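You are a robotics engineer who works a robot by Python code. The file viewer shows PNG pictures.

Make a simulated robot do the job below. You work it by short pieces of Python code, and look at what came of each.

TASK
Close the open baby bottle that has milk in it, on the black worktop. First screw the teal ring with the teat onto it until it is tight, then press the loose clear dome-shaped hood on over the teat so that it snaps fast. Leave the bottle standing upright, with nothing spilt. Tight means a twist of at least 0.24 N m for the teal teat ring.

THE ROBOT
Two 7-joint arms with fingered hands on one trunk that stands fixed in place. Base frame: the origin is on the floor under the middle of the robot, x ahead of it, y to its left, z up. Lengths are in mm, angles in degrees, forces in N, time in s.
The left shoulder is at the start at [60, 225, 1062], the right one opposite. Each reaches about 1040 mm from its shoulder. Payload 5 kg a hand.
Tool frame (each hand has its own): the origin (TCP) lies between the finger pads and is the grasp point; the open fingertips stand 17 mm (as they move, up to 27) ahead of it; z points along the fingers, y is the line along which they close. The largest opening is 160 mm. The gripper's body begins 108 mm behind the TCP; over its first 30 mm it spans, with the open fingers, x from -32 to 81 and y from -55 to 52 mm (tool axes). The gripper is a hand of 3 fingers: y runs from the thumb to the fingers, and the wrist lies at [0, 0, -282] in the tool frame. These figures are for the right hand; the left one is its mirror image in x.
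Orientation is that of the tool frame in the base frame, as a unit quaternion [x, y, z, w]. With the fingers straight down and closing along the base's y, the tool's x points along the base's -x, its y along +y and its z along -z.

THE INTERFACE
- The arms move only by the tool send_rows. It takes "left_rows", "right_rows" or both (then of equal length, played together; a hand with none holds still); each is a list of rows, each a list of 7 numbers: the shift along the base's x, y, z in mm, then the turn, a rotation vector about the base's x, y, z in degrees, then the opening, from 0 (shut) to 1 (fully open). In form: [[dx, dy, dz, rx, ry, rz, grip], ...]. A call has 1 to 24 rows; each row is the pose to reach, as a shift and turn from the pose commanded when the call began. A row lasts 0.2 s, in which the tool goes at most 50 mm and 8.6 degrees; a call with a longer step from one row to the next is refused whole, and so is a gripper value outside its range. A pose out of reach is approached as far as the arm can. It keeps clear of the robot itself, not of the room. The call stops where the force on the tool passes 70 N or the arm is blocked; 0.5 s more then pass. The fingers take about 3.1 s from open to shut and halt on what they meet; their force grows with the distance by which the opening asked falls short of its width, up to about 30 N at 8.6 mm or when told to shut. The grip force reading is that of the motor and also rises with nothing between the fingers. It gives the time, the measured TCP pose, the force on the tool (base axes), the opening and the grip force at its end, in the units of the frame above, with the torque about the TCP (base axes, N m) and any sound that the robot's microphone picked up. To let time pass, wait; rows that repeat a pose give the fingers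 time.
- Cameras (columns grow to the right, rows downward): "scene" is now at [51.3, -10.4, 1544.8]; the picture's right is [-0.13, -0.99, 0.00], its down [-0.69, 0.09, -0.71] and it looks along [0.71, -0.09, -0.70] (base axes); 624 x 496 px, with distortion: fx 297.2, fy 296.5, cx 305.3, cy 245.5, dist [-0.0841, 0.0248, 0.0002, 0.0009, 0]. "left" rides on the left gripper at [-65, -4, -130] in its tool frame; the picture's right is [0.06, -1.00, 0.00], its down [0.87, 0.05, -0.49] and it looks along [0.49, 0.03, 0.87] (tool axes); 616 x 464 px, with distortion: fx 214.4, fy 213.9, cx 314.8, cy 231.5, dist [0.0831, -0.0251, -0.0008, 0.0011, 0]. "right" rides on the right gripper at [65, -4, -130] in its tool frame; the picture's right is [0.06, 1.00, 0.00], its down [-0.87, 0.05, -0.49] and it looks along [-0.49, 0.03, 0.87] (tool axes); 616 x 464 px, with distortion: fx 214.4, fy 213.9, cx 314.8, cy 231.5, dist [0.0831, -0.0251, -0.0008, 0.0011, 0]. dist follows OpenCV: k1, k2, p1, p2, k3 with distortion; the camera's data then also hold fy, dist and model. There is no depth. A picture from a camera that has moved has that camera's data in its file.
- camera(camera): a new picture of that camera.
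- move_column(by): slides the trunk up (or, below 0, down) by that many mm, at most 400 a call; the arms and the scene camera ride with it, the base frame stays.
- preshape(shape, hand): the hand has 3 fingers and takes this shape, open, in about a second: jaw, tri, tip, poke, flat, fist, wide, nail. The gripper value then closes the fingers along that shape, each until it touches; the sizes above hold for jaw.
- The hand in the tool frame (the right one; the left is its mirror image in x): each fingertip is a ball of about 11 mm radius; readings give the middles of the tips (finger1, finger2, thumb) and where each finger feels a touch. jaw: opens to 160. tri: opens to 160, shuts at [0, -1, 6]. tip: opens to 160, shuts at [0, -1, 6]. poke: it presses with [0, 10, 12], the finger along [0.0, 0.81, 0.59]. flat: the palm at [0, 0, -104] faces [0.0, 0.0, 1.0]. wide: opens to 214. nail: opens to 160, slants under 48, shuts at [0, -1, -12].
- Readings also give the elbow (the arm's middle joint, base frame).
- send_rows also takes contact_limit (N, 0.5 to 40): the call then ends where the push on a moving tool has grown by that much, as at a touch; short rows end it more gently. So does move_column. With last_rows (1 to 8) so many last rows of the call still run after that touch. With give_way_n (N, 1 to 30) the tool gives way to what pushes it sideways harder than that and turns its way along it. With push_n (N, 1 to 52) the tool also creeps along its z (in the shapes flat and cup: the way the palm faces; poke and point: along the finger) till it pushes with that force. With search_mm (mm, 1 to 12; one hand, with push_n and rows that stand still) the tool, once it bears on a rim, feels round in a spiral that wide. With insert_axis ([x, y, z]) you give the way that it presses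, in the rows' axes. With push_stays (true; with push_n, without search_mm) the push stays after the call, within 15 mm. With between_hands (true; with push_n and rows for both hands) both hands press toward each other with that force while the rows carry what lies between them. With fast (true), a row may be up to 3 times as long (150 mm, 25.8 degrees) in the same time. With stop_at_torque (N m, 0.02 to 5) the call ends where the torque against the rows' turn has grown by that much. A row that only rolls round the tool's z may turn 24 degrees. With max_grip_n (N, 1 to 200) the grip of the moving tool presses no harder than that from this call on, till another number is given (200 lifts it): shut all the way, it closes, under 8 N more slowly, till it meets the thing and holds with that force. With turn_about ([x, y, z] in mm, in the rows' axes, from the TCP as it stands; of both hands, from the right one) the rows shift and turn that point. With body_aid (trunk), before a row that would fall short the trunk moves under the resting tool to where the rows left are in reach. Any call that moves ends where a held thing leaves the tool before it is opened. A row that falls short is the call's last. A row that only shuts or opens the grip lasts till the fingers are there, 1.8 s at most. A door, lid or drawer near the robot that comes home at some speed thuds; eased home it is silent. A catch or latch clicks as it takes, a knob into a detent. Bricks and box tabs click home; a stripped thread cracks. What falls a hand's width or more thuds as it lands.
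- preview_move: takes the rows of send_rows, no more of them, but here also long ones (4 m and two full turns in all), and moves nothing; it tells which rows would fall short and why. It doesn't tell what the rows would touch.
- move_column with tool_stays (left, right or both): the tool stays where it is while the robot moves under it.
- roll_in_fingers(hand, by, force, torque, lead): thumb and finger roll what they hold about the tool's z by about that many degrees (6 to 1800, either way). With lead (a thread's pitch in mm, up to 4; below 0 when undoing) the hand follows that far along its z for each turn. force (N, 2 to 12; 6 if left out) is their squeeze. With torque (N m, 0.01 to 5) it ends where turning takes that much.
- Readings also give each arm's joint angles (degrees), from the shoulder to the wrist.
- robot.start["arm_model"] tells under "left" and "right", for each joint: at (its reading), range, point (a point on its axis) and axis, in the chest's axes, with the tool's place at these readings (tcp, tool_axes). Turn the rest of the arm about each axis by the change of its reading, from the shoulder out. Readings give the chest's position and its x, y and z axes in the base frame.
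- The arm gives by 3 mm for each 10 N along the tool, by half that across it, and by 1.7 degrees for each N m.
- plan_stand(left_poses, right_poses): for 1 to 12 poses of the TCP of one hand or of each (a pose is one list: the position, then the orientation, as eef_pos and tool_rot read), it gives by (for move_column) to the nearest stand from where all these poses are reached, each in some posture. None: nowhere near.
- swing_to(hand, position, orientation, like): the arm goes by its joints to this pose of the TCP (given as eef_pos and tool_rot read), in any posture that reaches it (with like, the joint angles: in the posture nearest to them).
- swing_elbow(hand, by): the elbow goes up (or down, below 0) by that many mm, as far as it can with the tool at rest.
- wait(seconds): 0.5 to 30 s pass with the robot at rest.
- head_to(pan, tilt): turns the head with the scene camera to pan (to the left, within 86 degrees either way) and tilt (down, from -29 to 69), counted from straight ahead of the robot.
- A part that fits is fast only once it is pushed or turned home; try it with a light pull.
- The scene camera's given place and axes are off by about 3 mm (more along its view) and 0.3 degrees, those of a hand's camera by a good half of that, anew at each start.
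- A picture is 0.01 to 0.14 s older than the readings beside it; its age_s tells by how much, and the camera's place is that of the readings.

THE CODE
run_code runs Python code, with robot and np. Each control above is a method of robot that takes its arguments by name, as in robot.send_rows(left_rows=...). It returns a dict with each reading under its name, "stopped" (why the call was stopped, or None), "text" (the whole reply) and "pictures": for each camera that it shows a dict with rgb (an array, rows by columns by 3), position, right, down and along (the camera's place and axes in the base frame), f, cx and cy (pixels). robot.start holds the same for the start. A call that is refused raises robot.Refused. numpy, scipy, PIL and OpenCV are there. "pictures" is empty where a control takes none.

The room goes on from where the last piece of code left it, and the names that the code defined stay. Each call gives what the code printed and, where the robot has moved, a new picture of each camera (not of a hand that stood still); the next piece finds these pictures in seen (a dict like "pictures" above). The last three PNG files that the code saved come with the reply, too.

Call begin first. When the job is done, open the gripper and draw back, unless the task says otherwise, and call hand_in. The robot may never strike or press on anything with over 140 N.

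Request:
begin()

```text
The code runs in /workdir/runs/start0.
t: 0.0
left_eef_pos: [683.5, 345.9, 1104.4]
left_tool_rot: [0.0, 1.0, -0.001, 0.0]
left_force: [0.2, 0.3, 0.1]
left_torque: [0.02, 0.02, -0.01]
left_opening: 159.8
left_gripper_force: 0.1
left_shape: jaw
left_fingertips: [[-14.9, 91.2, 5.9], [15.0, 90.8, 6.2], [-0.6, -92.0, 4.4]]
left_joint angles: [-4.5, 36.6, -9.8, 52.6, -49.5, 109.5, 51.2]
left_elbow: [329.3, 311.1, 1348.9]
right_eef_pos: [513.5, -136.8, 1112.1]
right_tool_rot: [0.0, 1.0, 0.0, 0.0]
right_force: [-0.3, 0.8, 0.1]
right_torque: [-0.01, -0.02, 0.02]
right_opening: 160.0
right_gripper_force: 0.1
right_shape: jaw
right_fingertips: [[15.3, 90.5, 6.7], [-14.4, 90.4, 7.2], [-0.1, -92.0, 4.4]]
right_joint angles: [-15.0, 16.7, 10.5, 95.0, -49.6, 93.7, -86.5]
right_elbow: [203.7, -307.0, 1429.1]
trunk travel left (down, up): [-450.0, 140.0]
chest position: [-0.1, -0.8, 1061.3]
chest axes: [[1.0, 0.0, -0.0001], [0.0, 1.0, 0.0], [0.0001, 0.0, 1.0]]
head pan, tilt: [-7.4, 44.4]
at 0 s; pictures: scene, right, left
```

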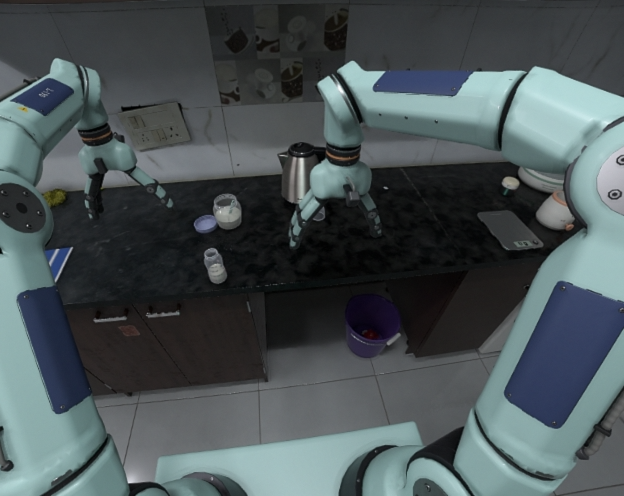

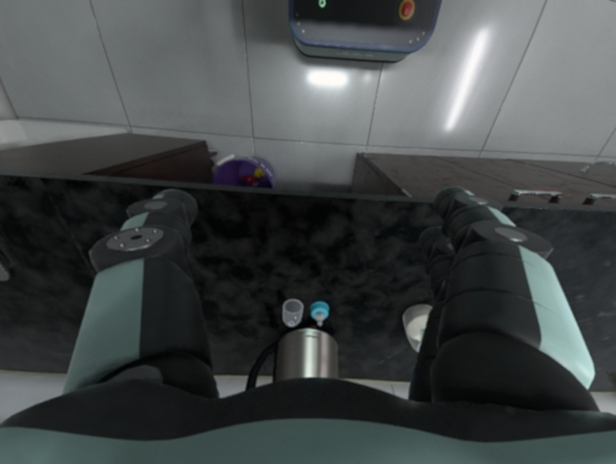

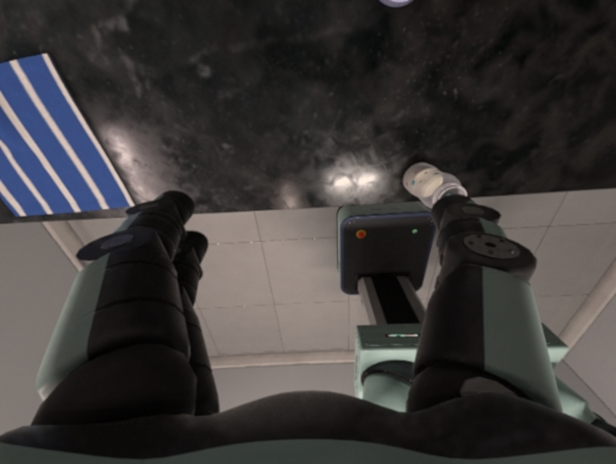

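```python
import cv2, json
from PIL import Image
print(robot.start.keys())
for k,v in robot.start['pictures'].items():
    print(k,{a:(b if a!='rgb' else b.shape) for a,b in v.items()})
print(robot.start['arm_model'])
def crop(pic,x0,y0,x1,y1,s,name,gamma=1.0):
    im=pic['rgb'][y0:y1,x0:x1]
    im=(255*(im/255.)**gamma).astype(np.uint8)
    im=cv2.resize(im,None,fx=s,fy=s,interpolation=cv2.INTER_CUBIC)
    Image.fromarray(im).save(name)
P=robot.start['pictures']
crop(P['scene'],170,130,400,310,4,'a.png',0.7)
crop(P['right'],250,270,460,400,5,'b.png',0.7)
crop(P['left'],370,130,500,230,6,'c.png',0.7)
```

```text
dict_keys(['stopped', 'text', 't', 'left_eef_pos', 'left_tool_rot', 'left_force', 'left_torque', 'left_opening', 'left_gripper_force', 'left_shape', 'left_fingertips', 'left_joint angles', 'left_elbow', 'right_eef_pos', 'right_tool_rot', 'right_force', 'right_torque', 'right_opening', 'right_gripper_force', 'right_shape', 'right_fingertips', 'right_joint angles', 'right_elbow', 'trunk travel left (down, up)', 'chest position', 'chest axes', 'head pan, tilt', 'pictures', 'arm_model'])
scene {'position': array([  51.3,  -10.4, 1544.8]), 'right': array([-1.288e-01, -9.917e-01,  1.000e-04]), 'down': array([-0.6938,  0.09  , -0.7145]), 'along': array([ 0.7085, -0.092 , -0.6996]), 'f': 297.2, 'cx': 305.3, 'cy': 245.5, 'fy': 296.5, 'dist': array([-0.0841,  0.0248,  0.0002,  0.0009,  0.    ]), 'model': 'radial', 'age_s': 0.04, 'rgb': (496, 624, 3)}
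right {'position': array([ 449.2, -140.9, 1242.6]), 'right': array([-0.0623,  0.9981,  0.0013]), 'down': array([0.8693, 0.0536, 0.4913]), 'along': array([ 0.4903,  0.0318, -0.871 ]), 'f': 214.4, 'cx': 314.8, 'cy': 231.5, 'fy': 213.9, 'dist': array([ 0.0831, -0.0251, -0.0008,  0.0011,  0.    ]), 'model': 'radial', 'age_s': 0.037, 'rgb': (464, 616, 3)}
left {'position': array([ 748.3,  341.7, 1233.3]), 'right': array([-0.0618, -0.9981,  0.0024]), 'down': array([-0.8689,  0.0549,  0.4918]), 'along': array([-0.491 ,  0.0283, -0.8707]), 'f': 214.4, 'cx': 314.8, 'cy': 231.5, 'fy': 213.9, 'dist': array([ 0.0831, -0.0251, -0.0008,  0.0011,  0.    ]), 'model': 'radial', 'age_s': 0.048, 'rgb': (464, 616, 3)}
{'left': {'at': [-4.47, 36.6, -9.79, 52.58, -49.49, 109.5, 51.2], 'range': [[-129.0, 129.0], [-84.0, 118.0], [-147.0, 147.0], [2.0, 147.0], [-164.0, 164.0], [-164.0, 164.0], [-172.0, 172.0]], 'point': [[59.9, 166.2, -160.3], [59.9, 224.8, 0.1], [131.5, 252.7, 92.9], [329.8, 313.9, 286.5], [442.1, 330.4, 324.3], [681.9, 345.1, 324.4], [681.9, 345.1, 254.4]], 'axis': [[-0.0001, 0.3429, 0.9394], [0.0779, 0.9365, -0.3418], [-0.5943, -0.2316, -0.7702], [-0.0593, 0.9676, -0.2452], [-0.9981, -0.0613, -0.0004], [-0.5427, 0.6748, 0.5001], [-0.0002, 0.0, 1.0]], 'slides': [False, False, False, False, False, False, False], 'tcp': [682.0, 345.1, 42.7], 'tool_axes': [[-1.0, 0.0, -0.0002], [0.0, 1.0, 0.0], [0.0002, 0.0, -1.0]]}, 'right': {'at': [-15.0, 16.73, 10.54, 94.96, -49.61, 93.73, -86.55], 'range': [[-129.0, 129.0], [-84.0, 118.0], [-147.0, 147.0], [2.0, 147.0], [-164.0, 164.0], [-164.0, 164.0], [-172.0, 172.0]], 'point': [[59.9, -166.3, -160.3], [59.9, -224.9, 0.1], [93.4, -256.0, 111.6], [205.1, -309.5, 367.0], [313.1, -260.0, 379.7], [513.7, -136.9, 331.4], [513.8, -136.8, 261.4]],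 'axis': [[0.0001, 0.3429, -0.9394], [-0.2588, 0.9074, 0.3312], [0.2779, -0.2585, 0.9252], [-0.4237, 0.8314, 0.3595], [0.8349, 0.5124, -0.2011], [-0.0519, 0.8646, -0.4999], [0.0001, 0.0004, -1.0]], 'slides': [False, False, False, False, False, False, False], 'tcp': [513.8, -136.7, 49.6], 'tool_axes': [[-1.0, 0.0002, -0.0001], [0.0002, 1.0, 0.0004], [0.0001, 0.0004, -1.0]]}}
at 0 s; pictures: a.png, b.png, c.png
```

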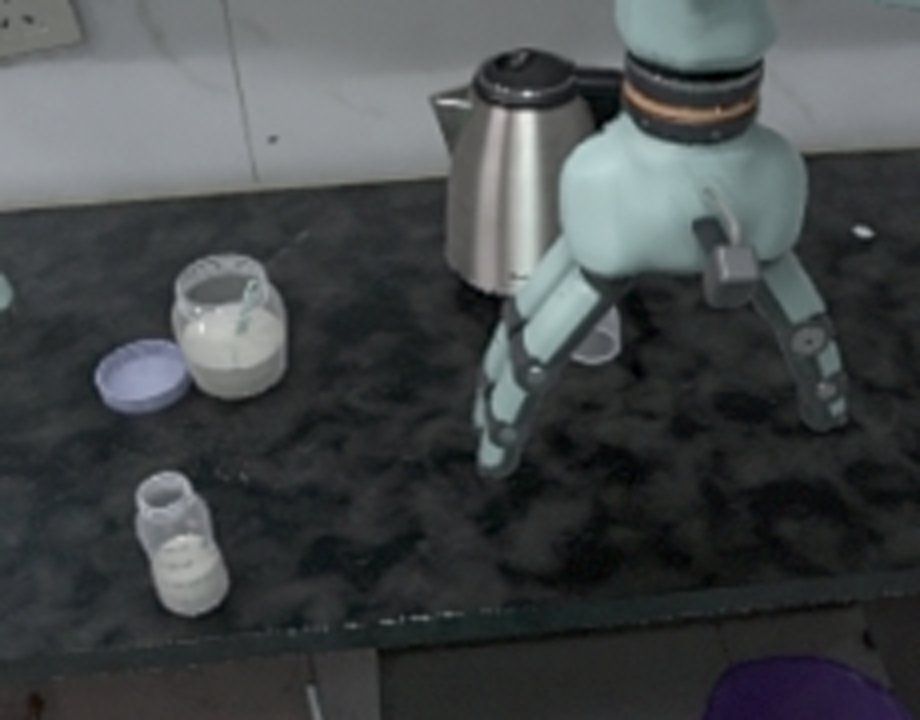

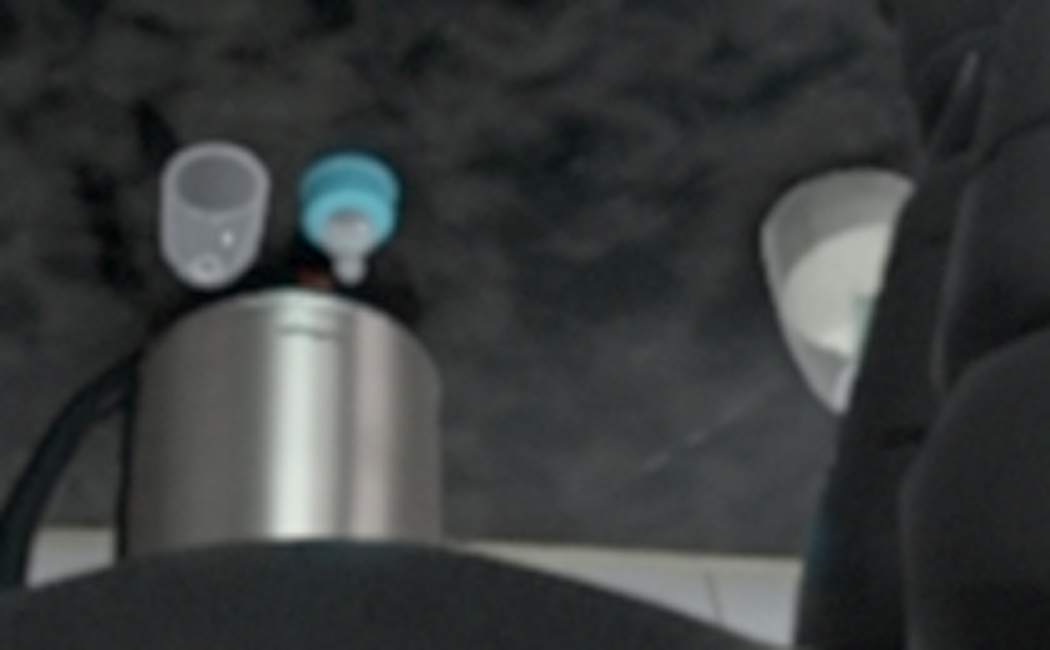

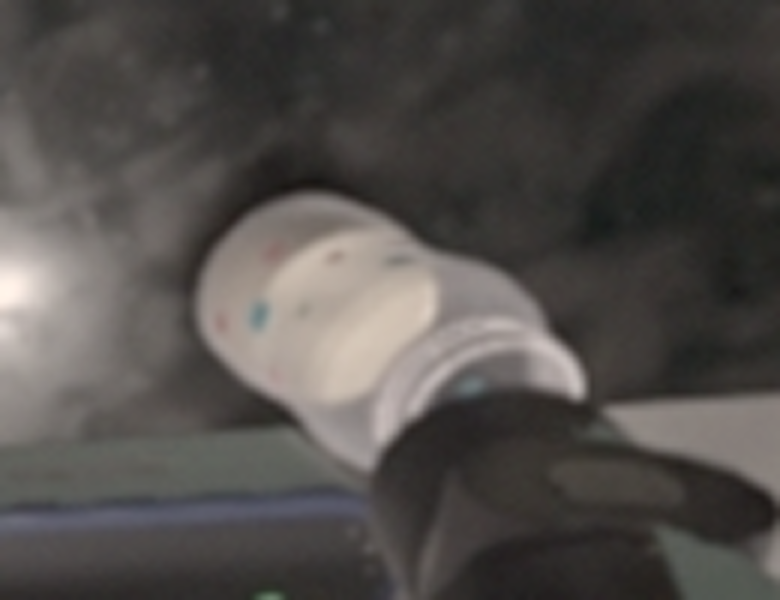

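```python
from scipy.spatial.transform import Rotation as Rot
def K(p): return np.array([[p['f'],0,p['cx']],[0,p['fy'],p['cy']],[0,0,1]])
def Rc(p): return np.stack([p['right'],p['down'],p['along']],1)
def ray(p,u,v):
    x=cv2.undistortPointsIter(np.array([[[u,v]]],float),K(p),np.array(p['dist']),None,None,(3,100,1e-9))[0,0]
    d=Rc(p)@np.array([x[0],x[1],1.]); return np.array(p['position'],float),d/np.linalg.norm(d)
def proj(p,X):
    X=np.atleast_2d(np.array(X,float)); c=(X-p['position'])@Rc(p)
    return cv2.projectPoints(c,np.zeros(3),np.zeros(3),K(p),np.array(p['dist']))[0][:,0]
def onz(p,u,v,z):
    o,d=ray(p,u,v); return o+d*(z-o[2])/d[2]
def tri(*obs):
    A=np.zeros((3,3));b=np.zeros(3);rs=[ray(*o) for o in obs]
    for o,d in rs:
        M=np.eye(3)-np.outer(d,d);A+=M;b+=M@o
    X=np.linalg.solve(A,b)
    return X,[np.linalg.norm(np.cross(X-o,d)) for o,d in rs]
np.set_printoptions(precision=1,suppress=True)
print('bottle base',tri((P['scene'],217.5,275.5),(P['left'],420,178)))
print('bottle top',tri((P['scene'],211,253),(P['left'],450,199)))
print('hood base',tri((P['scene'],319,215),(P['right'],293,306.5)))
for z in (820,850,880):
    print(z,onz(P['right'],293,306.5,z),onz(P['right'],320,307,z),onz(P['scene'],217.5,275.5,z),onz(P['scene'],265,286,z))
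```

```text
bottle base (array([636.9, 174.1, 875.6]), [np.float64(0.16312359175140206), np.float64(0.1631235917513859)])
bottle top (array([636.7, 173.9, 969.1]), [np.float64(2.186990745184372), np.float64(2.1869907451843487)])
hood base (array([ 857.4, -165.2,  888.7]), [np.float64(3.4088256386143962), np.float64(3.4088256386146107)])
820 [ 931.  -171.2  820. ] [928.5 -95.9 820. ] [685.6 189.2 820. ] [624.7  39.8 820. ]
850 [ 896.8 -169.1  850. ] [894.5 -99.1 850. ] [659.4 181.  850. ] [601.   37.8 850. ]
880 [ 862.6 -166.9  880. ] [ 860.4 -102.3  880. ] [633.1 172.7 880. ] [577.2  35.7 880. ]
at 0 s; pictures: none, as the robot has not moved
```

```python
S=dict(robot.start)
G={'left':1.0,'right':1.0}
def upd(r):
    for k,v in r.items():
        if k!='pictures': S[k]=v
    return r
def pose(h): return np.array(S[h+'_eef_pos'],float),Rot.from_quat(S[h+'_tool_rot'])
def mkrows(h,p=None,R=None,g=None,step=35,astep=7,n=None):
    p0,R0=pose(h)
    dp=np.zeros(3) if p is None else np.array(p,float)-p0
    rv=np.zeros(3) if R is None else np.degrees((R*R0.inv()).as_rotvec())
    if g is None: g=G[h]
    if n is None: n=int(max(1,np.ceil(np.linalg.norm(dp)/step),np.ceil(np.linalg.norm(rv)/astep)))
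    return [[*(dp*i/n),*(rv*i/n),g] for i in range(1,n+1)]
def show(h):
    p,R=pose(h)
    print(h,'t',S['t'],'p',p,'z',np.round(R.as_matrix()[:,2],3).tolist(),'y',np.round(R.as_matrix()[:,1],3).tolist(),'F',S[h+'_force'],'T',S[h+'_torque'],'open',S[h+'_opening'],'gf',S[h+'_gripper_force'],'J',S[h+'_joint angles'],'stop',S['stopped'])
def send(h,rows,**kw):
    rows=[[float(x) for x in r] for r in rows]
    r=upd(robot.send_rows(**{h+'_rows':rows},**kw)); G[h]=rows[-1][6]; return r
def move(h,p=None,R=None,g=None,step=35,astep=7,n=None,quiet=False,**kw):
    while True:
        rows=mkrows(h,p,R,g,step,astep,n)
        r=send(h,rows[:24],**kw)
        if len(rows)<=24 or r['stopped']: break
    if not quiet: show(h)
    return r
def prev(h,p,R):
    rows=[[float(x) for x in r] for r in mkrows(h,p,R,n=12)]
    print(robot.preview_move(**{h+'_rows':rows})['text'])
def frame(z,y):
    z=np.array(z,float);z/=np.linalg.norm(z);y=np.array(y,float);y-=z*(y@z);y/=np.linalg.norm(y)
    return Rot.from_matrix(np.stack([np.cross(y,z),y,z],1))
def cam(c): 
    return robot.camera(camera=c)['pictures'][c]
DOWN=frame([0,0,-1],[0,1,0])
def Ry(a): return Rot.from_euler('y',a,degrees=True)
def Rz(a): return Rot.from_euler('z',a,degrees=True)
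def Rx(a): return Rot.from_euler('x',a,degrees=True)
for t in (0,10,15,20,25):
    R=Ry(-t)*DOWN
    print(t,robot.plan_stand(right_poses=[[866,-102,890,*R.as_quat()]])['text'])
print(robot.plan_stand(right_poses=[[637,174,985,*DOWN.as_quat()],[637,174,1080,*DOWN.as_quat()]])['text'])
prev('right',[740,-135,1030],DOWN)
```

```text
0 by: None
10 by: None
15 by: None
20 by: 100.0
25 by: 0.0
by: None
every row is in reach
right fingertips at the last pose, as now bent (base frame): [[725.0, -45.0, 1022.0], [755.0, -45.0, 1022.0], [740.0, -227.0, 1024.0]]
at 0 s; pictures: scene
```

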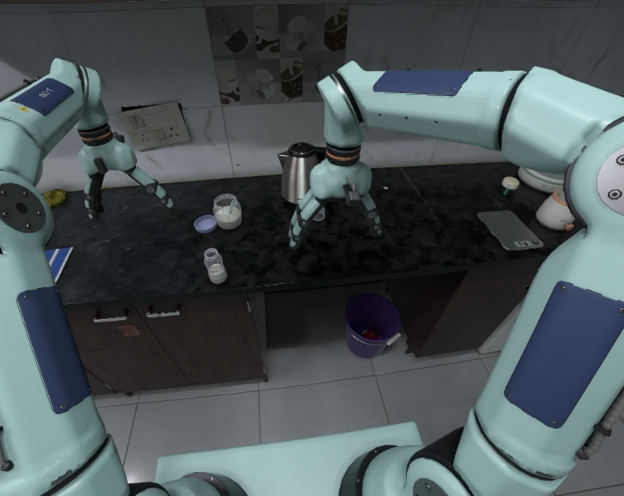

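```python
r=move('right',[750,-135,1000],DOWN)
A1=cam('right'); 
crop(A1,200,150,430,350,4,'a.png',0.7)
print(A1['position'])
```

```text
right t 2.1 p [ 748.9 -136.5 1000.2] z [-0.004, 0.0, -1.0] y [0.0, 1.0, 0.0] F [0.4, 0.1, -0.4] T [-0.03, -0.02, 0.02] open 160.0 gf 0.0 J [-11.4, 55.8, 4.2, 43.3, -55.8, 104.7, -106.5] stop None
[ 685.2 -141.3 1131.5]
at 2 s; pictures: scene, right, a.png
```

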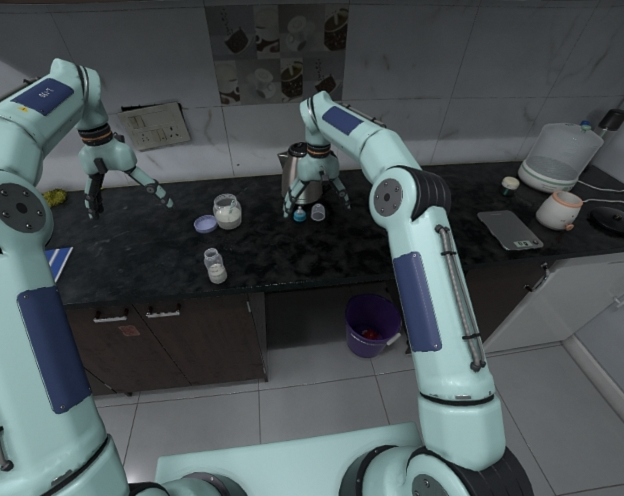

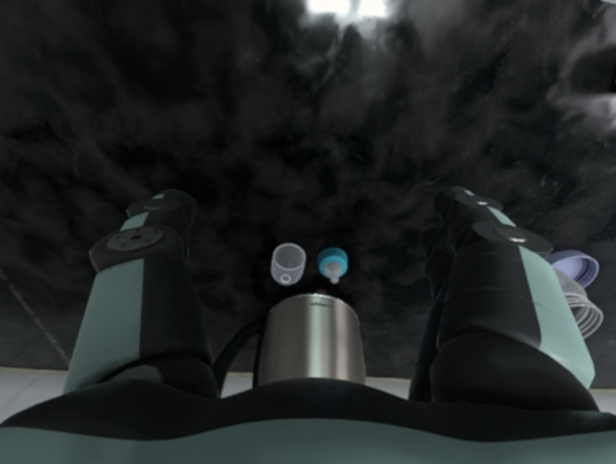

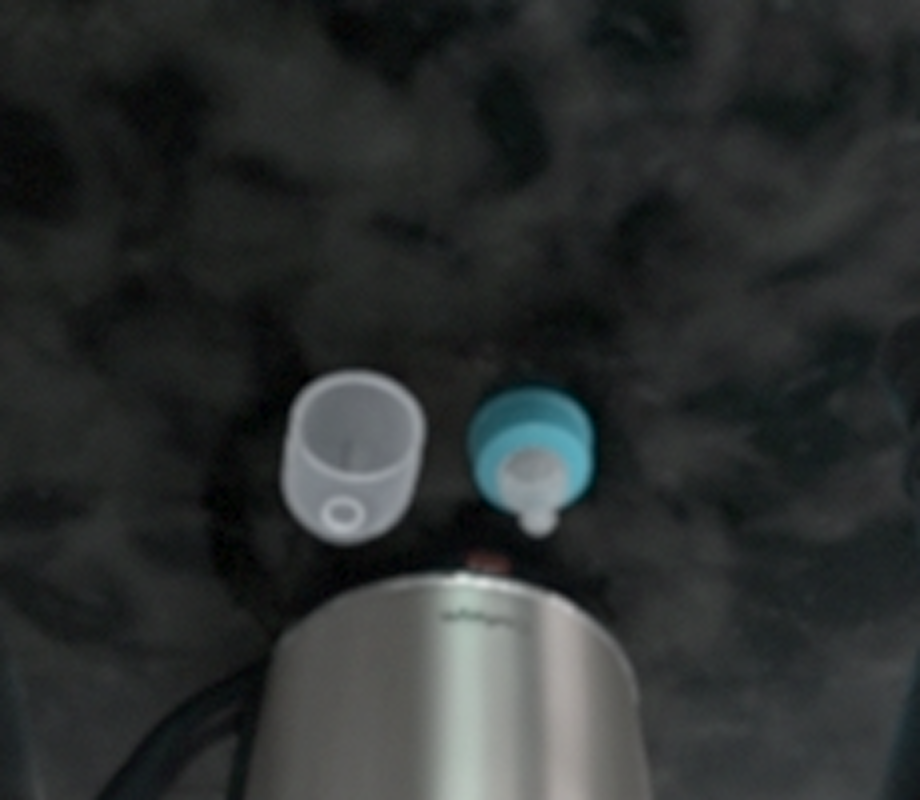

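```python
r=move('right',[780,-135,930],Ry(-10)*DOWN)
A2=cam('right'); 
crop(A2,230,180,400,340,6,'a.png',0.7)
crop(A1,250,220,370,320,8,'b.png',0.7)
print(A2['position'])
```

```text
right t 3.2 p [ 781.9 -134.4  928.8] z [0.173, 0.002, -0.985] y [0.002, 1.0, 0.002] F [0.3, 0.1, 0.3] T [0.01, -0.04, -0.01] open 160.1 gf 0.1 J [-7.9, 53.4, 7.2, 60.3, -51.7, 75.1, -87.6] stop None
[ 692.6 -138.5 1047.1]
at 3 s; pictures: scene, right, a.png, b.png
```

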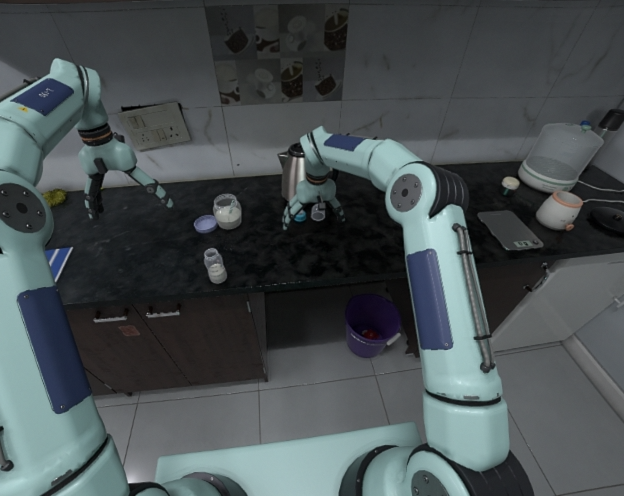

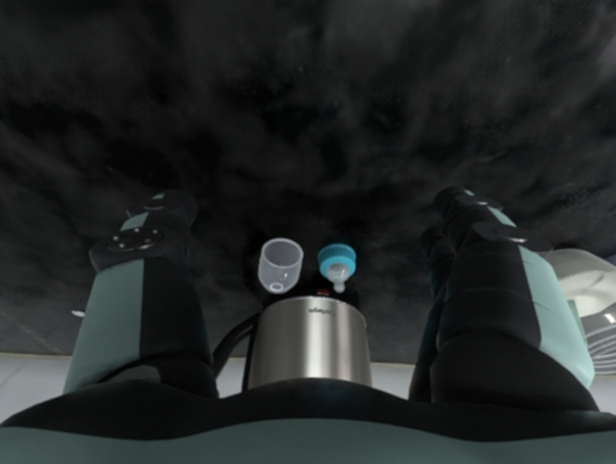

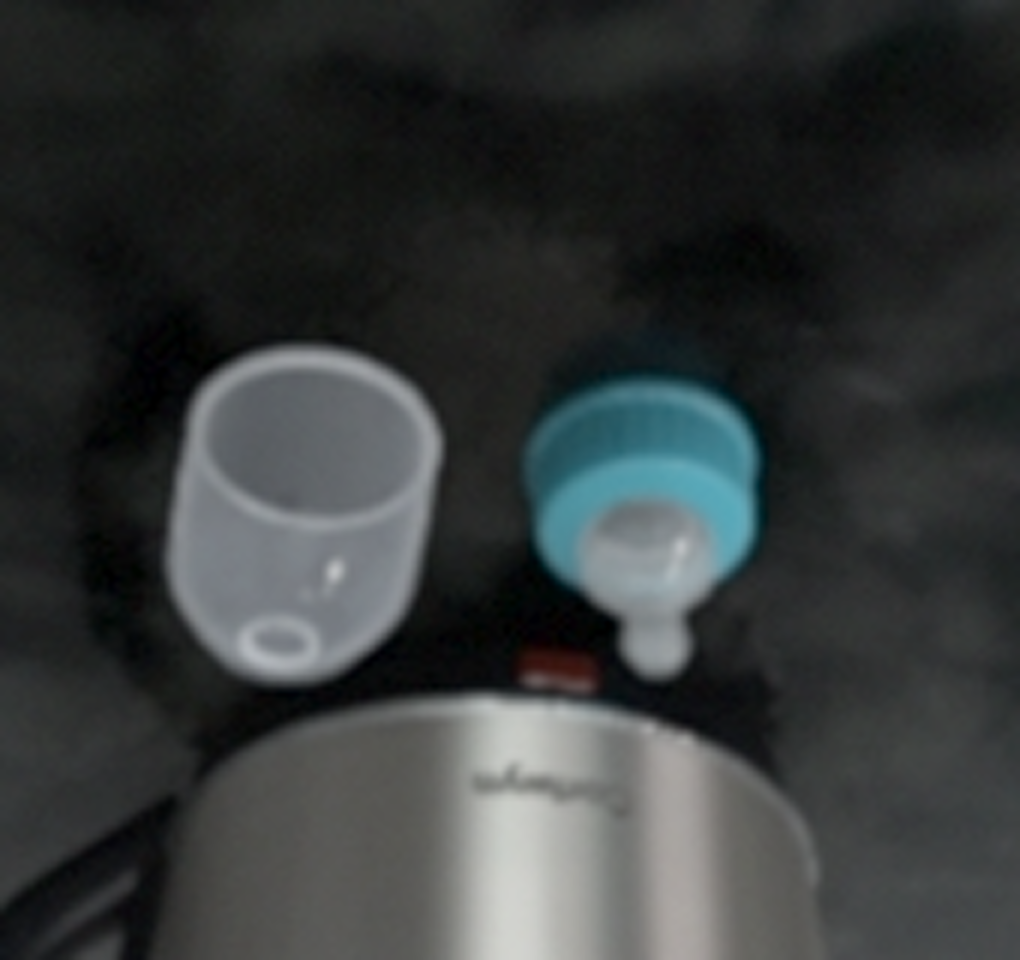

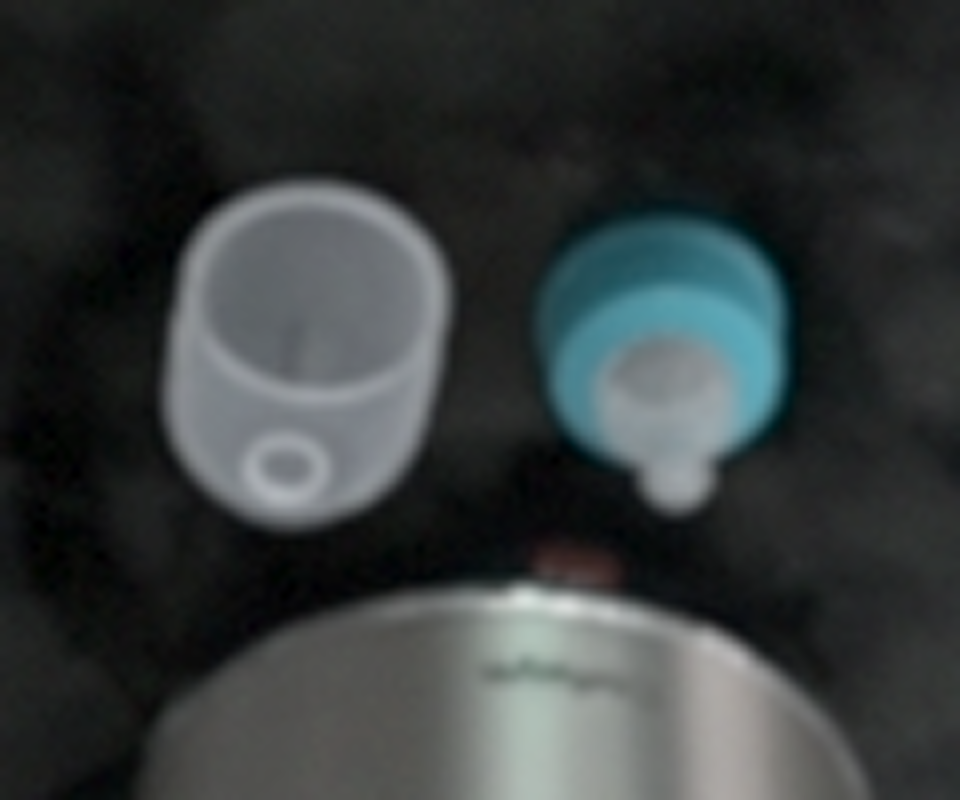

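```python
from scipy.optimize import least_squares
def un(u,v,x0,y0,s): return (x0+(u+.5)/s-.5,y0+(v+.5)/s-.5)
a=lambda u,v:(A2,*un(u,v,230,180,6)); b=lambda u,v:(A1,*un(u,v,250,220,8)); c=lambda u,v:(P['right'],*un(u,v,250,270,5))
print('teat tip',tri(a(656,645),b(677,480),c(350,270)))
print('hood top ring',tri(a(279,644),b(286,467),c(207,267)))
print('hood base ctr',tri(a(315,438),b(315,293),c(216,178)))
print('ring top ctr',tri(a(646,530),b(668,378),c(350,218)))
print('ring base front',tri(a(643,381),b(665,214),c(350,152)))
print('ring top front',tri(a(645,456),b(668,286),c(350,190)))
print('red',tri(a(558,668),b(577,563),c(313,275)))
print('kettle base front',tri(a(490,692),b(520,587),c(290,290)))
for z in (872,876,880):
    print(z,'hood',onz(*a(186,435),z),onz(*a(444,440),z),onz(*a(310,344),z),onz(*a(320,528),z))
    print(z,'ring',onz(*a(526,468),z),onz(*a(761,468),z),onz(*a(643,381),z))
```

```text
teat tip (array([ 888.2, -101.8,  903.2]), [np.float64(0.5144363240476425), np.float64(0.19460101296253274), np.float64(0.5228706463548002)])
hood top ring (array([ 884.5, -169. ,  908.5]), [np.float64(0.23960761503562145), np.float64(0.203929672867866), np.float64(0.44140490345458844)])
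hood base ctr (array([ 888.3, -169.9,  853.7]), [np.float64(0.3224350871188802), np.float64(0.23923066132432277), np.float64(0.5431550374938502)])
ring top ctr (array([ 889.3, -101.1,  874. ]), [np.float64(0.2544235259212399), np.float64(0.1029933272466953), np.float64(0.2198822186087864)])
ring base front (array([ 865.6, -102.8,  854.4]), [np.float64(1.1167094997013796), np.float64(0.47854077239470455), np.float64(0.7017834727914369)])
ring top front (array([ 867.2, -103.5,  875.5]), [np.float64(0.7168902707576493), np.float64(0.237547129905299), np.float64(0.8729967891523555)])
red (array([ 939.6, -115.3,  870.6]), [np.float64(1.4528106306418371), np.float64(1.0165631755910705), np.float64(2.430869879513308)])
kettle base front (array([ 939.1, -128.2,  878.9]), [np.float64(1.7970834559476505), np.float64(1.9941682321921097), np.float64(0.939966568414647)])
872 hood [ 870.9 -191.6  872. ] [ 869.  -142.5  872. ] [ 846.2 -167.2  872. ] [ 896. -167.  872.]
872 ring [ 875.6 -126.2  872. ] [872.2 -80.7 872. ] [ 851.1 -106.3  872. ]
876 hood [ 866.8 -190.4  876. ] [ 864.9 -142.4  876. ] [ 842.7 -166.5  876. ] [ 891.4 -166.3  876. ]
876 ring [ 871.4 -126.5  876. ] [868.1 -82.1 876. ] [ 847.4 -107.1  876. ]
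880 hood [ 862.8 -189.2  880. ] [ 860.9 -142.3  880. ] [ 839.2 -165.9  880. ] [ 886.7 -165.7  880. ]
880 ring [ 867.2 -126.8  880. ] [864.  -83.4 880. ] [ 843.8 -107.8  880. ]
at 3 s; pictures: none, as the robot has not moved
```

```python
r=move('right',[680,-135,950],DOWN)
for sh in ('tri','tip'):
    r=upd(robot.preshape(shape=sh,hand='right')); G['right']=1
    print(sh,S['right_fingertips'],S['right_opening'])
    for g in (0.45,0.32):
        send('right',[[0,0,0,0,0,0,g]]*2)
        print(sh,g,S['right_fingertips'],S['right_opening'])
    im=cam('right'); Image.fromarray(im['rgb']).save(sh+'.png')
print(r['text'])
for t in (20,25,30,35):
    R=Ry(-t)*DOWN
    print(t,robot.plan_stand(right_poses=[[888,-102,870,*R.as_quat()],[888,-170,893,*R.as_quat()],[880,-170,930,*R.as_quat()]])['text'])
```

```text
right t 4.2 p [ 679.3 -135.7  948.5] z [0.012, -0.004, -1.0] y [0.0, 1.0, -0.004] F [0.8, 0.8, 0.0] T [-0.03, 0.01, -0.02] open 160.1 gf 0.1 J [-8.7, 43.5, 7.4, 75.7, -49.9, 80.4, -86.8] stop None
tri [[15.7, 89.4, 6.1], [-15.0, 90.3, 5.8], [-0.1, -92.0, 4.4]] 160.1
tri 0.45 [[16.0, 46.9, 5.7], [-15.3, 45.6, 5.5], [-0.6, -48.7, 6.0]] 72.0
tri 0.32 [[14.8, 36.9, 6.9], [-14.8, 36.5, 7.1], [-0.4, -37.1, 4.9]] 50.0
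tip [[14.9, 88.7, 7.2], [-15.1, 88.4, 7.4], [0.0, -89.5, 5.8]] 159.2
tip 0.45 [[14.9, 46.2, 6.0], [-15.2, 46.1, 6.7], [-0.1, -48.3, 5.1]] 71.3
tip 0.32 [[15.0, 35.6, 7.7], [-15.3, 35.9, 6.9], [-0.3, -37.5, 5.4]] 51.0
t: 9.6
left_eef_pos: [683.6, 346.0, 1104.2]
left_tool_rot: [0.0, 1.0, -0.001, 0.0]
left_force: [-1.2, 0.6, 0.6]
left_torque: [-0.02, 0.01, -0.02]
left_opening: 159.8
left_gripper_force: 0.1
left_shape: jaw
left_fingertips: [[-14.9, 91.2, 5.9], [15.0, 90.8, 6.2], [-0.6, -92.0, 4.4]]
left_joint angles: [-4.5, 36.6, -9.8, 52.6, -49.5, 109.5, 51.2]
left_elbow: [329.3, 311.1, 1348.9]
right_eef_pos: [679.3, -136.1, 949.0]
right_tool_rot: [0.001, 1.0, -0.002, 0.003]
right_force: [0.1, 0.3, 0.4]
right_torque: [-0.01, 0.0, 0.02]
right_opening: 159.2
right_gripper_force: 0.0
right_shape: tip
right_fingertips: [[14.9, 88.7, 7.2], [-15.1, 88.4, 7.4], [0.0, -89.5, 5.8]]
right_joint angles: [-8.8, 43.7, 7.3, 75.3, -49.9, 80.9, -87.2]
right_elbow: [361.7, -266.9, 1326.3]
trunk travel left (down, up): [-450.0, 140.0]
chest position: [-0.1, -0.8, 1061.3]
chest axes: [[1.0, 0.0, -0.0001], [0.0, 1.0, 0.0], [0.0001, 0.0, 1.0]]
head pan, tilt: [-7.4, 44.4]
20 by: None
25 by: 100.0
30 by: 100.0
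35 by: 0.0
at 13 s; pictures: scene, right, tri.png, tip.png
```

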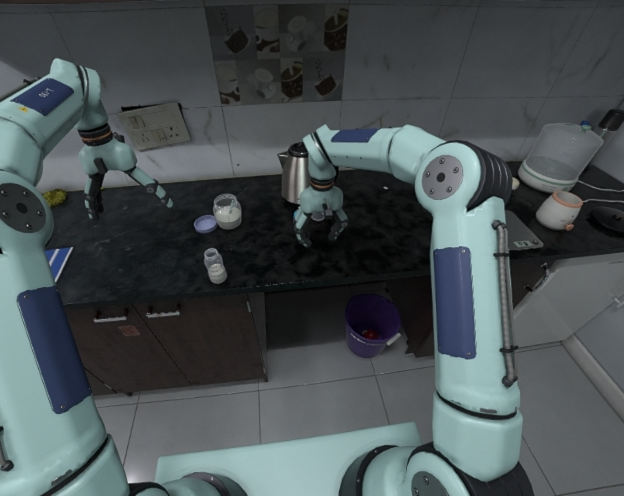

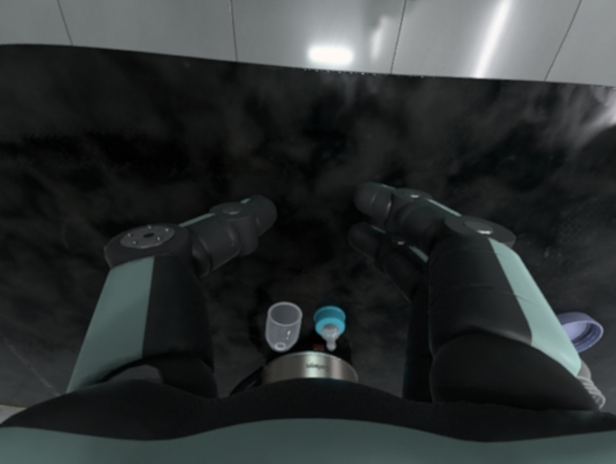

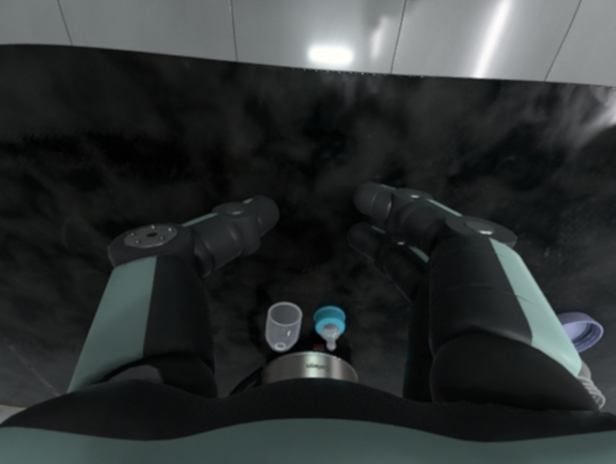

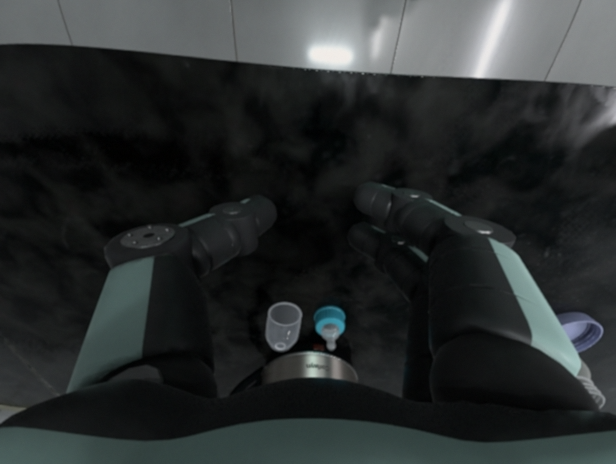

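```python
im=cam('right')
def tool_bp(im,h,u,v,x):
    p,R=pose(h);o,d=ray(im,u,v);o=R.inv().apply(o-p);d=R.inv().apply(d);return o+d*(x-o[0])/d[0]
print('thumb joints',[tool_bp(im,'right',u,v,12) for u,v in ((232,211),(147,237))])
print('finger joints',[tool_bp(im,'right',u,v,26) for u,v in ((414,196),(480,229))])
r=upd(robot.preshape(shape='jaw',hand='right'));G['right']=1
send('right',[[0,0,0,0,0,0,0.32]]*2); print(S['right_fingertips'])
im=cam('right');Image.fromarray(im['rgb']).save('jaw.png')
move('right',[680,-135,895],DOWN)
move('right',[680,-135,860],DOWN,step=3,contact_limit=3)
print(S['text'])
p,R=pose('right');print([p+R.apply(t) for t in S['right_fingertips']])
move('right',[680,-135,950],DOWN)
```

```text
thumb joints [array([ 12. , -47.6, -17.3]), array([ 12. , -72.7, -48.8])]
finger joints [array([ 26. ,  55.2, -14. ]), array([ 26. ,  66.7, -51.5])]
[[15.1, 36.6, 5.6], [-14.7, 36.6, 5.7], [-0.4, -38.2, 5.9]]
right t 17.7 p [ 680.  -133.8  893.7] z [-0.004, 0.004, -1.0] y [0.002, 1.0, 0.004] F [0.2, 0.4, -0.8] T [0.02, 0.01, 0.01] open 50.3 gf 0.1 J [-6.9, 47.2, 7.4, 77.5, -48.7, 74.4, -84.1] stop None
right t 19.7 p [ 680.2 -134.1  878.1] z [-0.002, 0.006, -1.0] y [0.0, 1.0, 0.006] F [-0.8, 0.3, 1.7] T [-0.02, -0.01, 0.0] open 50.7 gf 0.0 J [-6.4, 48.2, 7.3, 78.5, -48.5, 72.0, -82.8] stop stopped in row 8 (right hand): the force on the tool changed by as much as was asked; the commanded pose now lies on the row's line, as far along as the tool got
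t: 19.7
left_eef_pos: [683.5, 345.9, 1104.3]
left_tool_rot: [0.0, 1.0, -0.001, 0.0]
left_force: [0.1, 0.1, -0.2]
left_torque: [-0.02, 0.02, 0.0]
left_opening: 159.8
left_gripper_force: 0.1
left_shape: jaw
left_fingertips: [[-14.9, 91.2, 5.9], [15.0, 90.8, 6.2], [-0.6, -92.0, 4.4]]
left_joint angles: [-4.5, 36.6, -9.8, 52.6, -49.5, 109.5, 51.2]
left_elbow: [329.3, 311.1, 1348.9]
right_eef_pos: [680.2, -134.1, 878.1]
right_tool_rot: [0.0, 1.0, 0.003, -0.001]
right_force: [-0.8, 0.3, 1.7]
right_torque: [-0.02, -0.01, 0.0]
right_opening: 50.7
right_gripper_force: 0.0
right_shape: jaw
right_fingertips: [[15.1, 36.6, 5.6], [-14.7, 36.6, 5.7], [-0.4, -38.2, 5.9]]
right_touch: [-, [-17.4, 35.5, 18.8], [-3.4, -42.3, 18.1]]
right_joint angles: [-6.4, 48.2, 7.3, 78.5, -48.5, 72.0, -82.8]
right_elbow: [383.3, -269.0, 1300.7]
right joints allow a turn about the tool's z of: [360.0, -90.0]
trunk travel left (down, up): [-450.0, 140.0]
chest position: [-0.1, -0.8, 1061.3]
chest axes: [[1.0, 0.0, -0.0001], [0.0, 1.0, 0.0], [0.0001, 0.0, 1.0]]
head pan, tilt: [-7.4, 44.4]
stopped in row 8 (right hand): the force on the tool changed by as much as was asked; the commanded pose now lies on the row's line, as far along as the tool got
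[array([665.1, -97.5, 872.7]), array([694.9, -97.5, 872.6]), array([ 680.6, -172.3,  872. ])]
right t 20.8 p [ 681.5 -134.   950.3] z [0.006, -0.006, -1.0] y [-0.006, 1.0, -0.006] F [-0.2, 1.1, 0.7] T [0.01, 0.02, -0.01] open 50.8 gf 0.1 J [-9.2, 44.2, 7.0, 74.3, -49.8, 81.7, -88.3] stop None
at 21 s; pictures: scene, jaw.png
```

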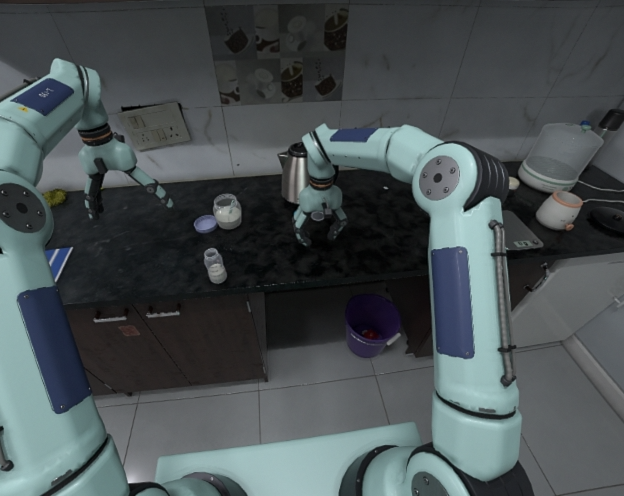

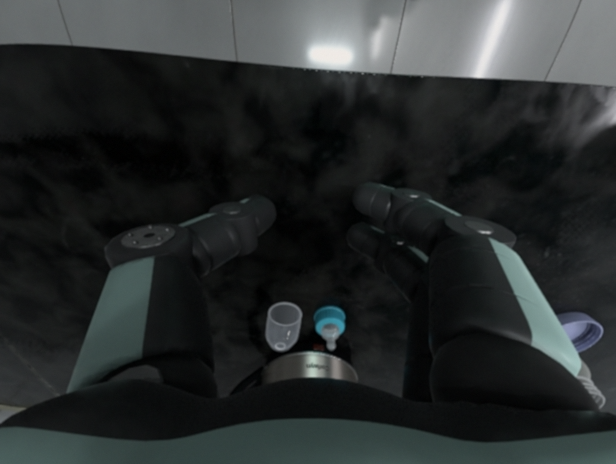

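```python
ZT=860.5
def circ(pts):
    pts=np.array(pts)[:,:2];A=np.c_[2*pts,np.ones(len(pts))];s=np.linalg.lstsq(A,(pts**2).sum(1),rcond=None)[0]
    return s[:2],round(float(2*np.sqrt(s[2]+s[0]**2+s[1]**2)),1)
print('hood A2',circ([onz(*a(u,v),ZT) for u,v in ((186,435),(444,440),(310,344),(320,530),(220,372),(405,380))]))
print('hood A1',circ([onz(*b(u,v),ZT) for u,v in ((180,285),(453,295),(315,180),(318,404))]))
print('ring A2',circ([onz(*a(u,v),ZT) for u,v in ((526,468),(761,468),(643,381),(560,410),(728,410))]))
print('ring A1',circ([onz(*b(u,v),ZT) for u,v in ((537,320),(791,320),(665,214))]))
for z in (879,881,883):
  print(z,'ringtop A2',circ([onz(*a(u,v),z) for u,v in ((536,525),(756,525),(645,456),(575,585),(722,580))]),circ([onz(*b(u,v),z) for u,v in ((552,380),(785,375),(668,286),(600,460),(740,455))]))
for z in (910,914,918): print(z,onz(*a(279,644),z),onz(*b(286,467),z),onz(*a(656,645),z-5),onz(*b(677,480),z-5))
upd(robot.move_column(by=100)); show('right')
for az,t in ((30,30),(35,30),(35,33),(40,35)):
    R=Rz(az)*Ry(-t)*DOWN
    print(az,t,robot.plan_stand(right_poses=[[880,-171,902,*R.as_quat()],[880,-171,945,*R.as_quat()]])['text'])
for az,t in ((8,20),(8,22),(8,25),(8,28)):
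    R=Rz(az)*Ry(-t)*DOWN
    print(az,t,robot.plan_stand(right_poses=[[880,-103,884,*R.as_quat()],[872,-103,910,*R.as_quat()]])['text'])
```

```text
hood A2 (array([ 883.4, -168.8]), 52.8)
hood A1 (array([ 884.2, -169. ]), 52.9)
ring A2 (array([ 886. , -101.4]), 48.3)
ring A1 (array([ 885.7, -101.4]), 49.5)
879 ringtop A2 (array([ 884.6, -102.1]), 42.8) (array([ 886.6, -101.8]), 43.9)
881 ringtop A2 (array([ 882.3, -102.5]), 42.3) (array([ 885. , -102.1]), 43.6)
883 ringtop A2 (array([ 880., -103.]), 41.8) (array([ 883.4, -102.4]), 43.3)
910 [ 882.7 -168.9  910. ] [ 883.4 -168.9  910. ] [ 885.  -102.2  905. ] [ 886.6 -102.3  905. ]
914 [ 877.2 -168.   914. ] [ 879.8 -168.4  914. ] [ 879.6 -103.2  909. ] [ 883.1 -103.   909. ]
918 [ 871.6 -167.1  918. ] [ 876.2 -167.9  918. ] [ 874.2 -104.2  913. ] [ 879.5 -103.7  913. ]
right t 22.5 p [ 680.5 -134.3 1048.5] z [0.004, -0.006, -1.0] y [-0.006, 1.0, -0.006] F [0.3, 0.4, 0.5] T [-0.02, 0.0, 0.01] open 50.8 gf 0.0 J [-9.0, 44.3, 7.1, 74.3, -50.0, 81.8, -88.3] stop None
30 30 by: 0.0
35 30 by: 0.0
35 33 by: 0.0
40 35 by: 0.0
8 20 by: None
8 22 by: None
8 25 by: 0.0
8 28 by: 0.0
at 23 s; pictures: scene, right, left
```

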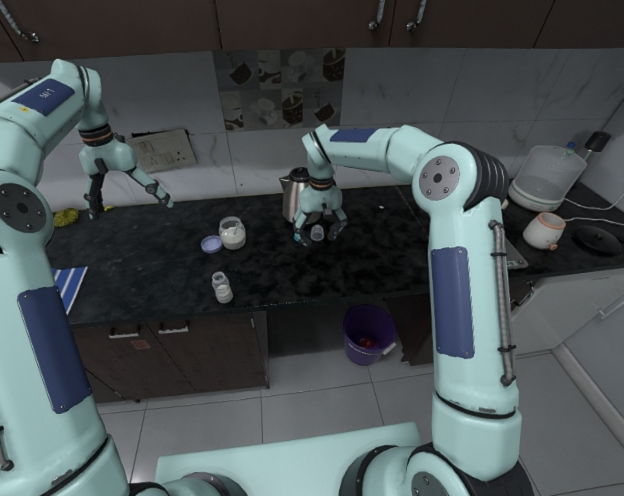

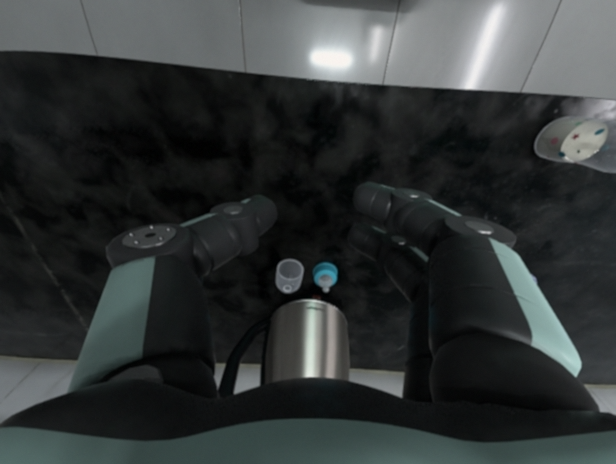

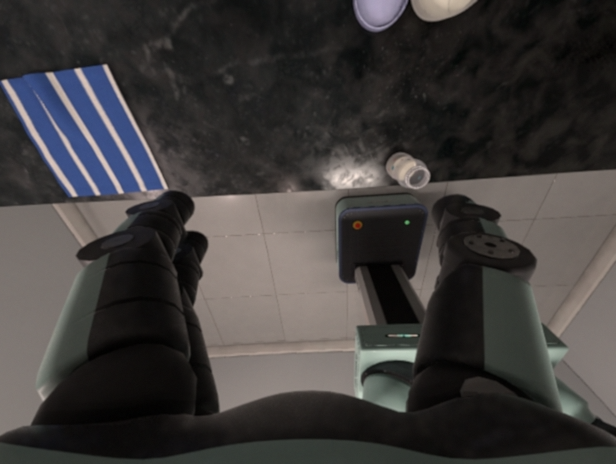

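```python
Rh=Rz(38)*Ry(-33)*DOWN
zt=Rh.as_matrix()[:,2]
hood=np.array([883,-169,ZT+24])
ph=hood-6*zt
print(ph,zt)
move('right',[800,-205,990],Rh,g=0.44)
move('right',ph-60*zt+[0,0,5],Rh,step=20)
B1=cam('right')
def ring_pts(c,r,z,n=48): return np.array([[c[0]+r*np.cos(t),c[1]+r*np.sin(t),z] for t in np.linspace(0,2*np.pi,n,endpoint=False)])
def over(pic,sets,x0,y0,x1,y1,s,name,gamma=0.7):
    im=pic['rgb'][y0:y1,x0:x1];im=(255*(im/255.)**gamma).astype(np.uint8)
    im=cv2.resize(im,None,fx=s,fy=s,interpolation=cv2.INTER_CUBIC)
    cols=[(255,0,0),(255,255,0),(0,255,0),(255,0,255),(0,128,255),(255,128,0)]
    for i,X in enumerate(sets):
        for u,v in proj(pic,X): cv2.circle(im,(int(round((u-x0+.5)*s-.5)),int(round((v-y0+.5)*s-.5))),1,cols[i%6],-1)
    Image.fromarray(im).save(name)
over(B1,[ring_pts(hood,26,ZT),ring_pts(hood,25,ZT+33),ring_pts((885,-101.5),24,ZT),ring_pts((885,-101.5),21.7,ZT+19)],220,120,440,300,5,'a.png')
```

```text
[ 880.4 -171.   889.5] [ 0.4  0.3 -0.8]
right t 24.6 p [ 804.  -204.6  992.8] z [0.426, 0.335, -0.84] y [-0.616, 0.788, 0.002] F [-0.8, 0.0, 0.2] T [0.01, -0.02, 0.02] open 69.5 gf 0.0 J [21.1, 48.2, 28.4, 79.6, -41.5, 39.0, -125.3] stop None
right t 25.9 p [ 850.9 -194.8  945.8] z [0.433, 0.334, -0.837] y [-0.612, 0.791, -0.001] F [-0.7, 0.0, 0.5] T [0.0, -0.02, -0.01] open 69.5 gf 0.1 J [18.3, 58.2, 27.4, 67.0, -42.8, 41.2, -128.5] stop None
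at 26 s; pictures: scene, right, a.png
```

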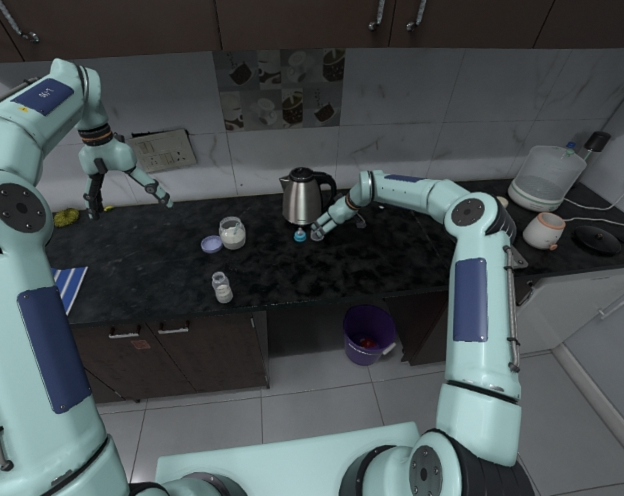

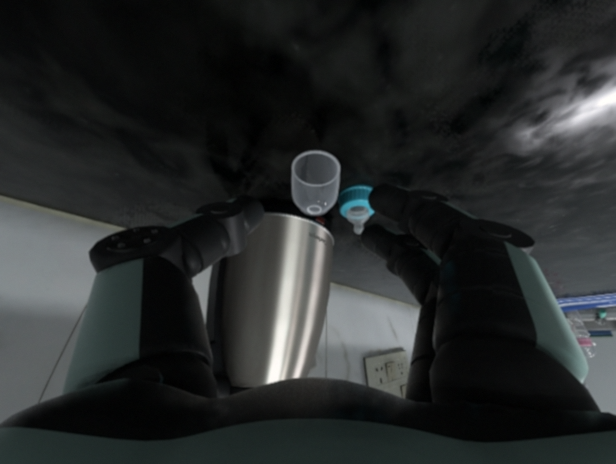

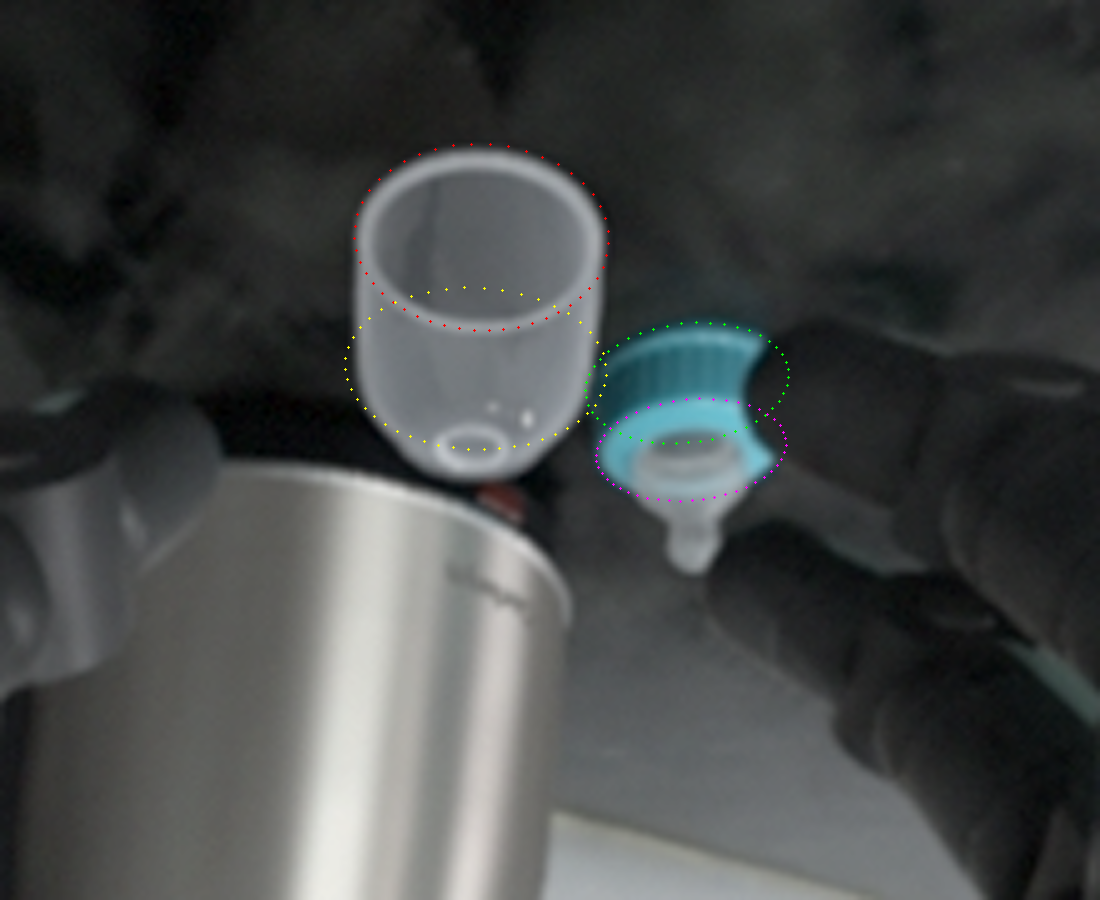

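```python
Rh=Rz(37)*Ry(-31)*DOWN
zt=Rh.as_matrix()[:,2]
hood=np.array([883.3,-168.8,ZT+22])
ph=hood-6*zt
move('right',ph-25*zt,Rh,g=0.41,step=10)
move('right',ph,Rh,step=4,contact_limit=3)
print(S.get('right_touch'),S['right_fingertips'])
B2=cam('right');crop(B2,220,120,440,320,4,'a.png',0.7)
```

```text
right t 27.4 p [ 870.9 -175.2  906.6] z [0.413, 0.313, -0.855] y [-0.607, 0.794, -0.003] F [-0.4, 0.6, 0.7] T [0.0, 0.0, 0.01] open 65.6 gf 0.2 J [14.7, 64.8, 25.2, 58.9, -44.0, 43.5, -128.8] stop None
right t 28.9 p [ 880.9 -170.   887.4] z [0.408, 0.311, -0.858] y [-0.601, 0.799, 0.004] F [0.8, 0.6, -0.6] T [-0.02, -0.01, -0.02] open 65.3 gf 0.0 J [13.9, 68.2, 24.9, 54.4, -44.1, 44.6, -129.8] stop None
[None, [-17.4, 35.5, 18.8], [-3.4, -42.3, 18.1]] [[15.0, 42.5, 5.8], [-15.0, 42.9, 6.4], [-0.3, -45.0, 5.0]]
at 29 s; pictures: scene, right, a.png
```

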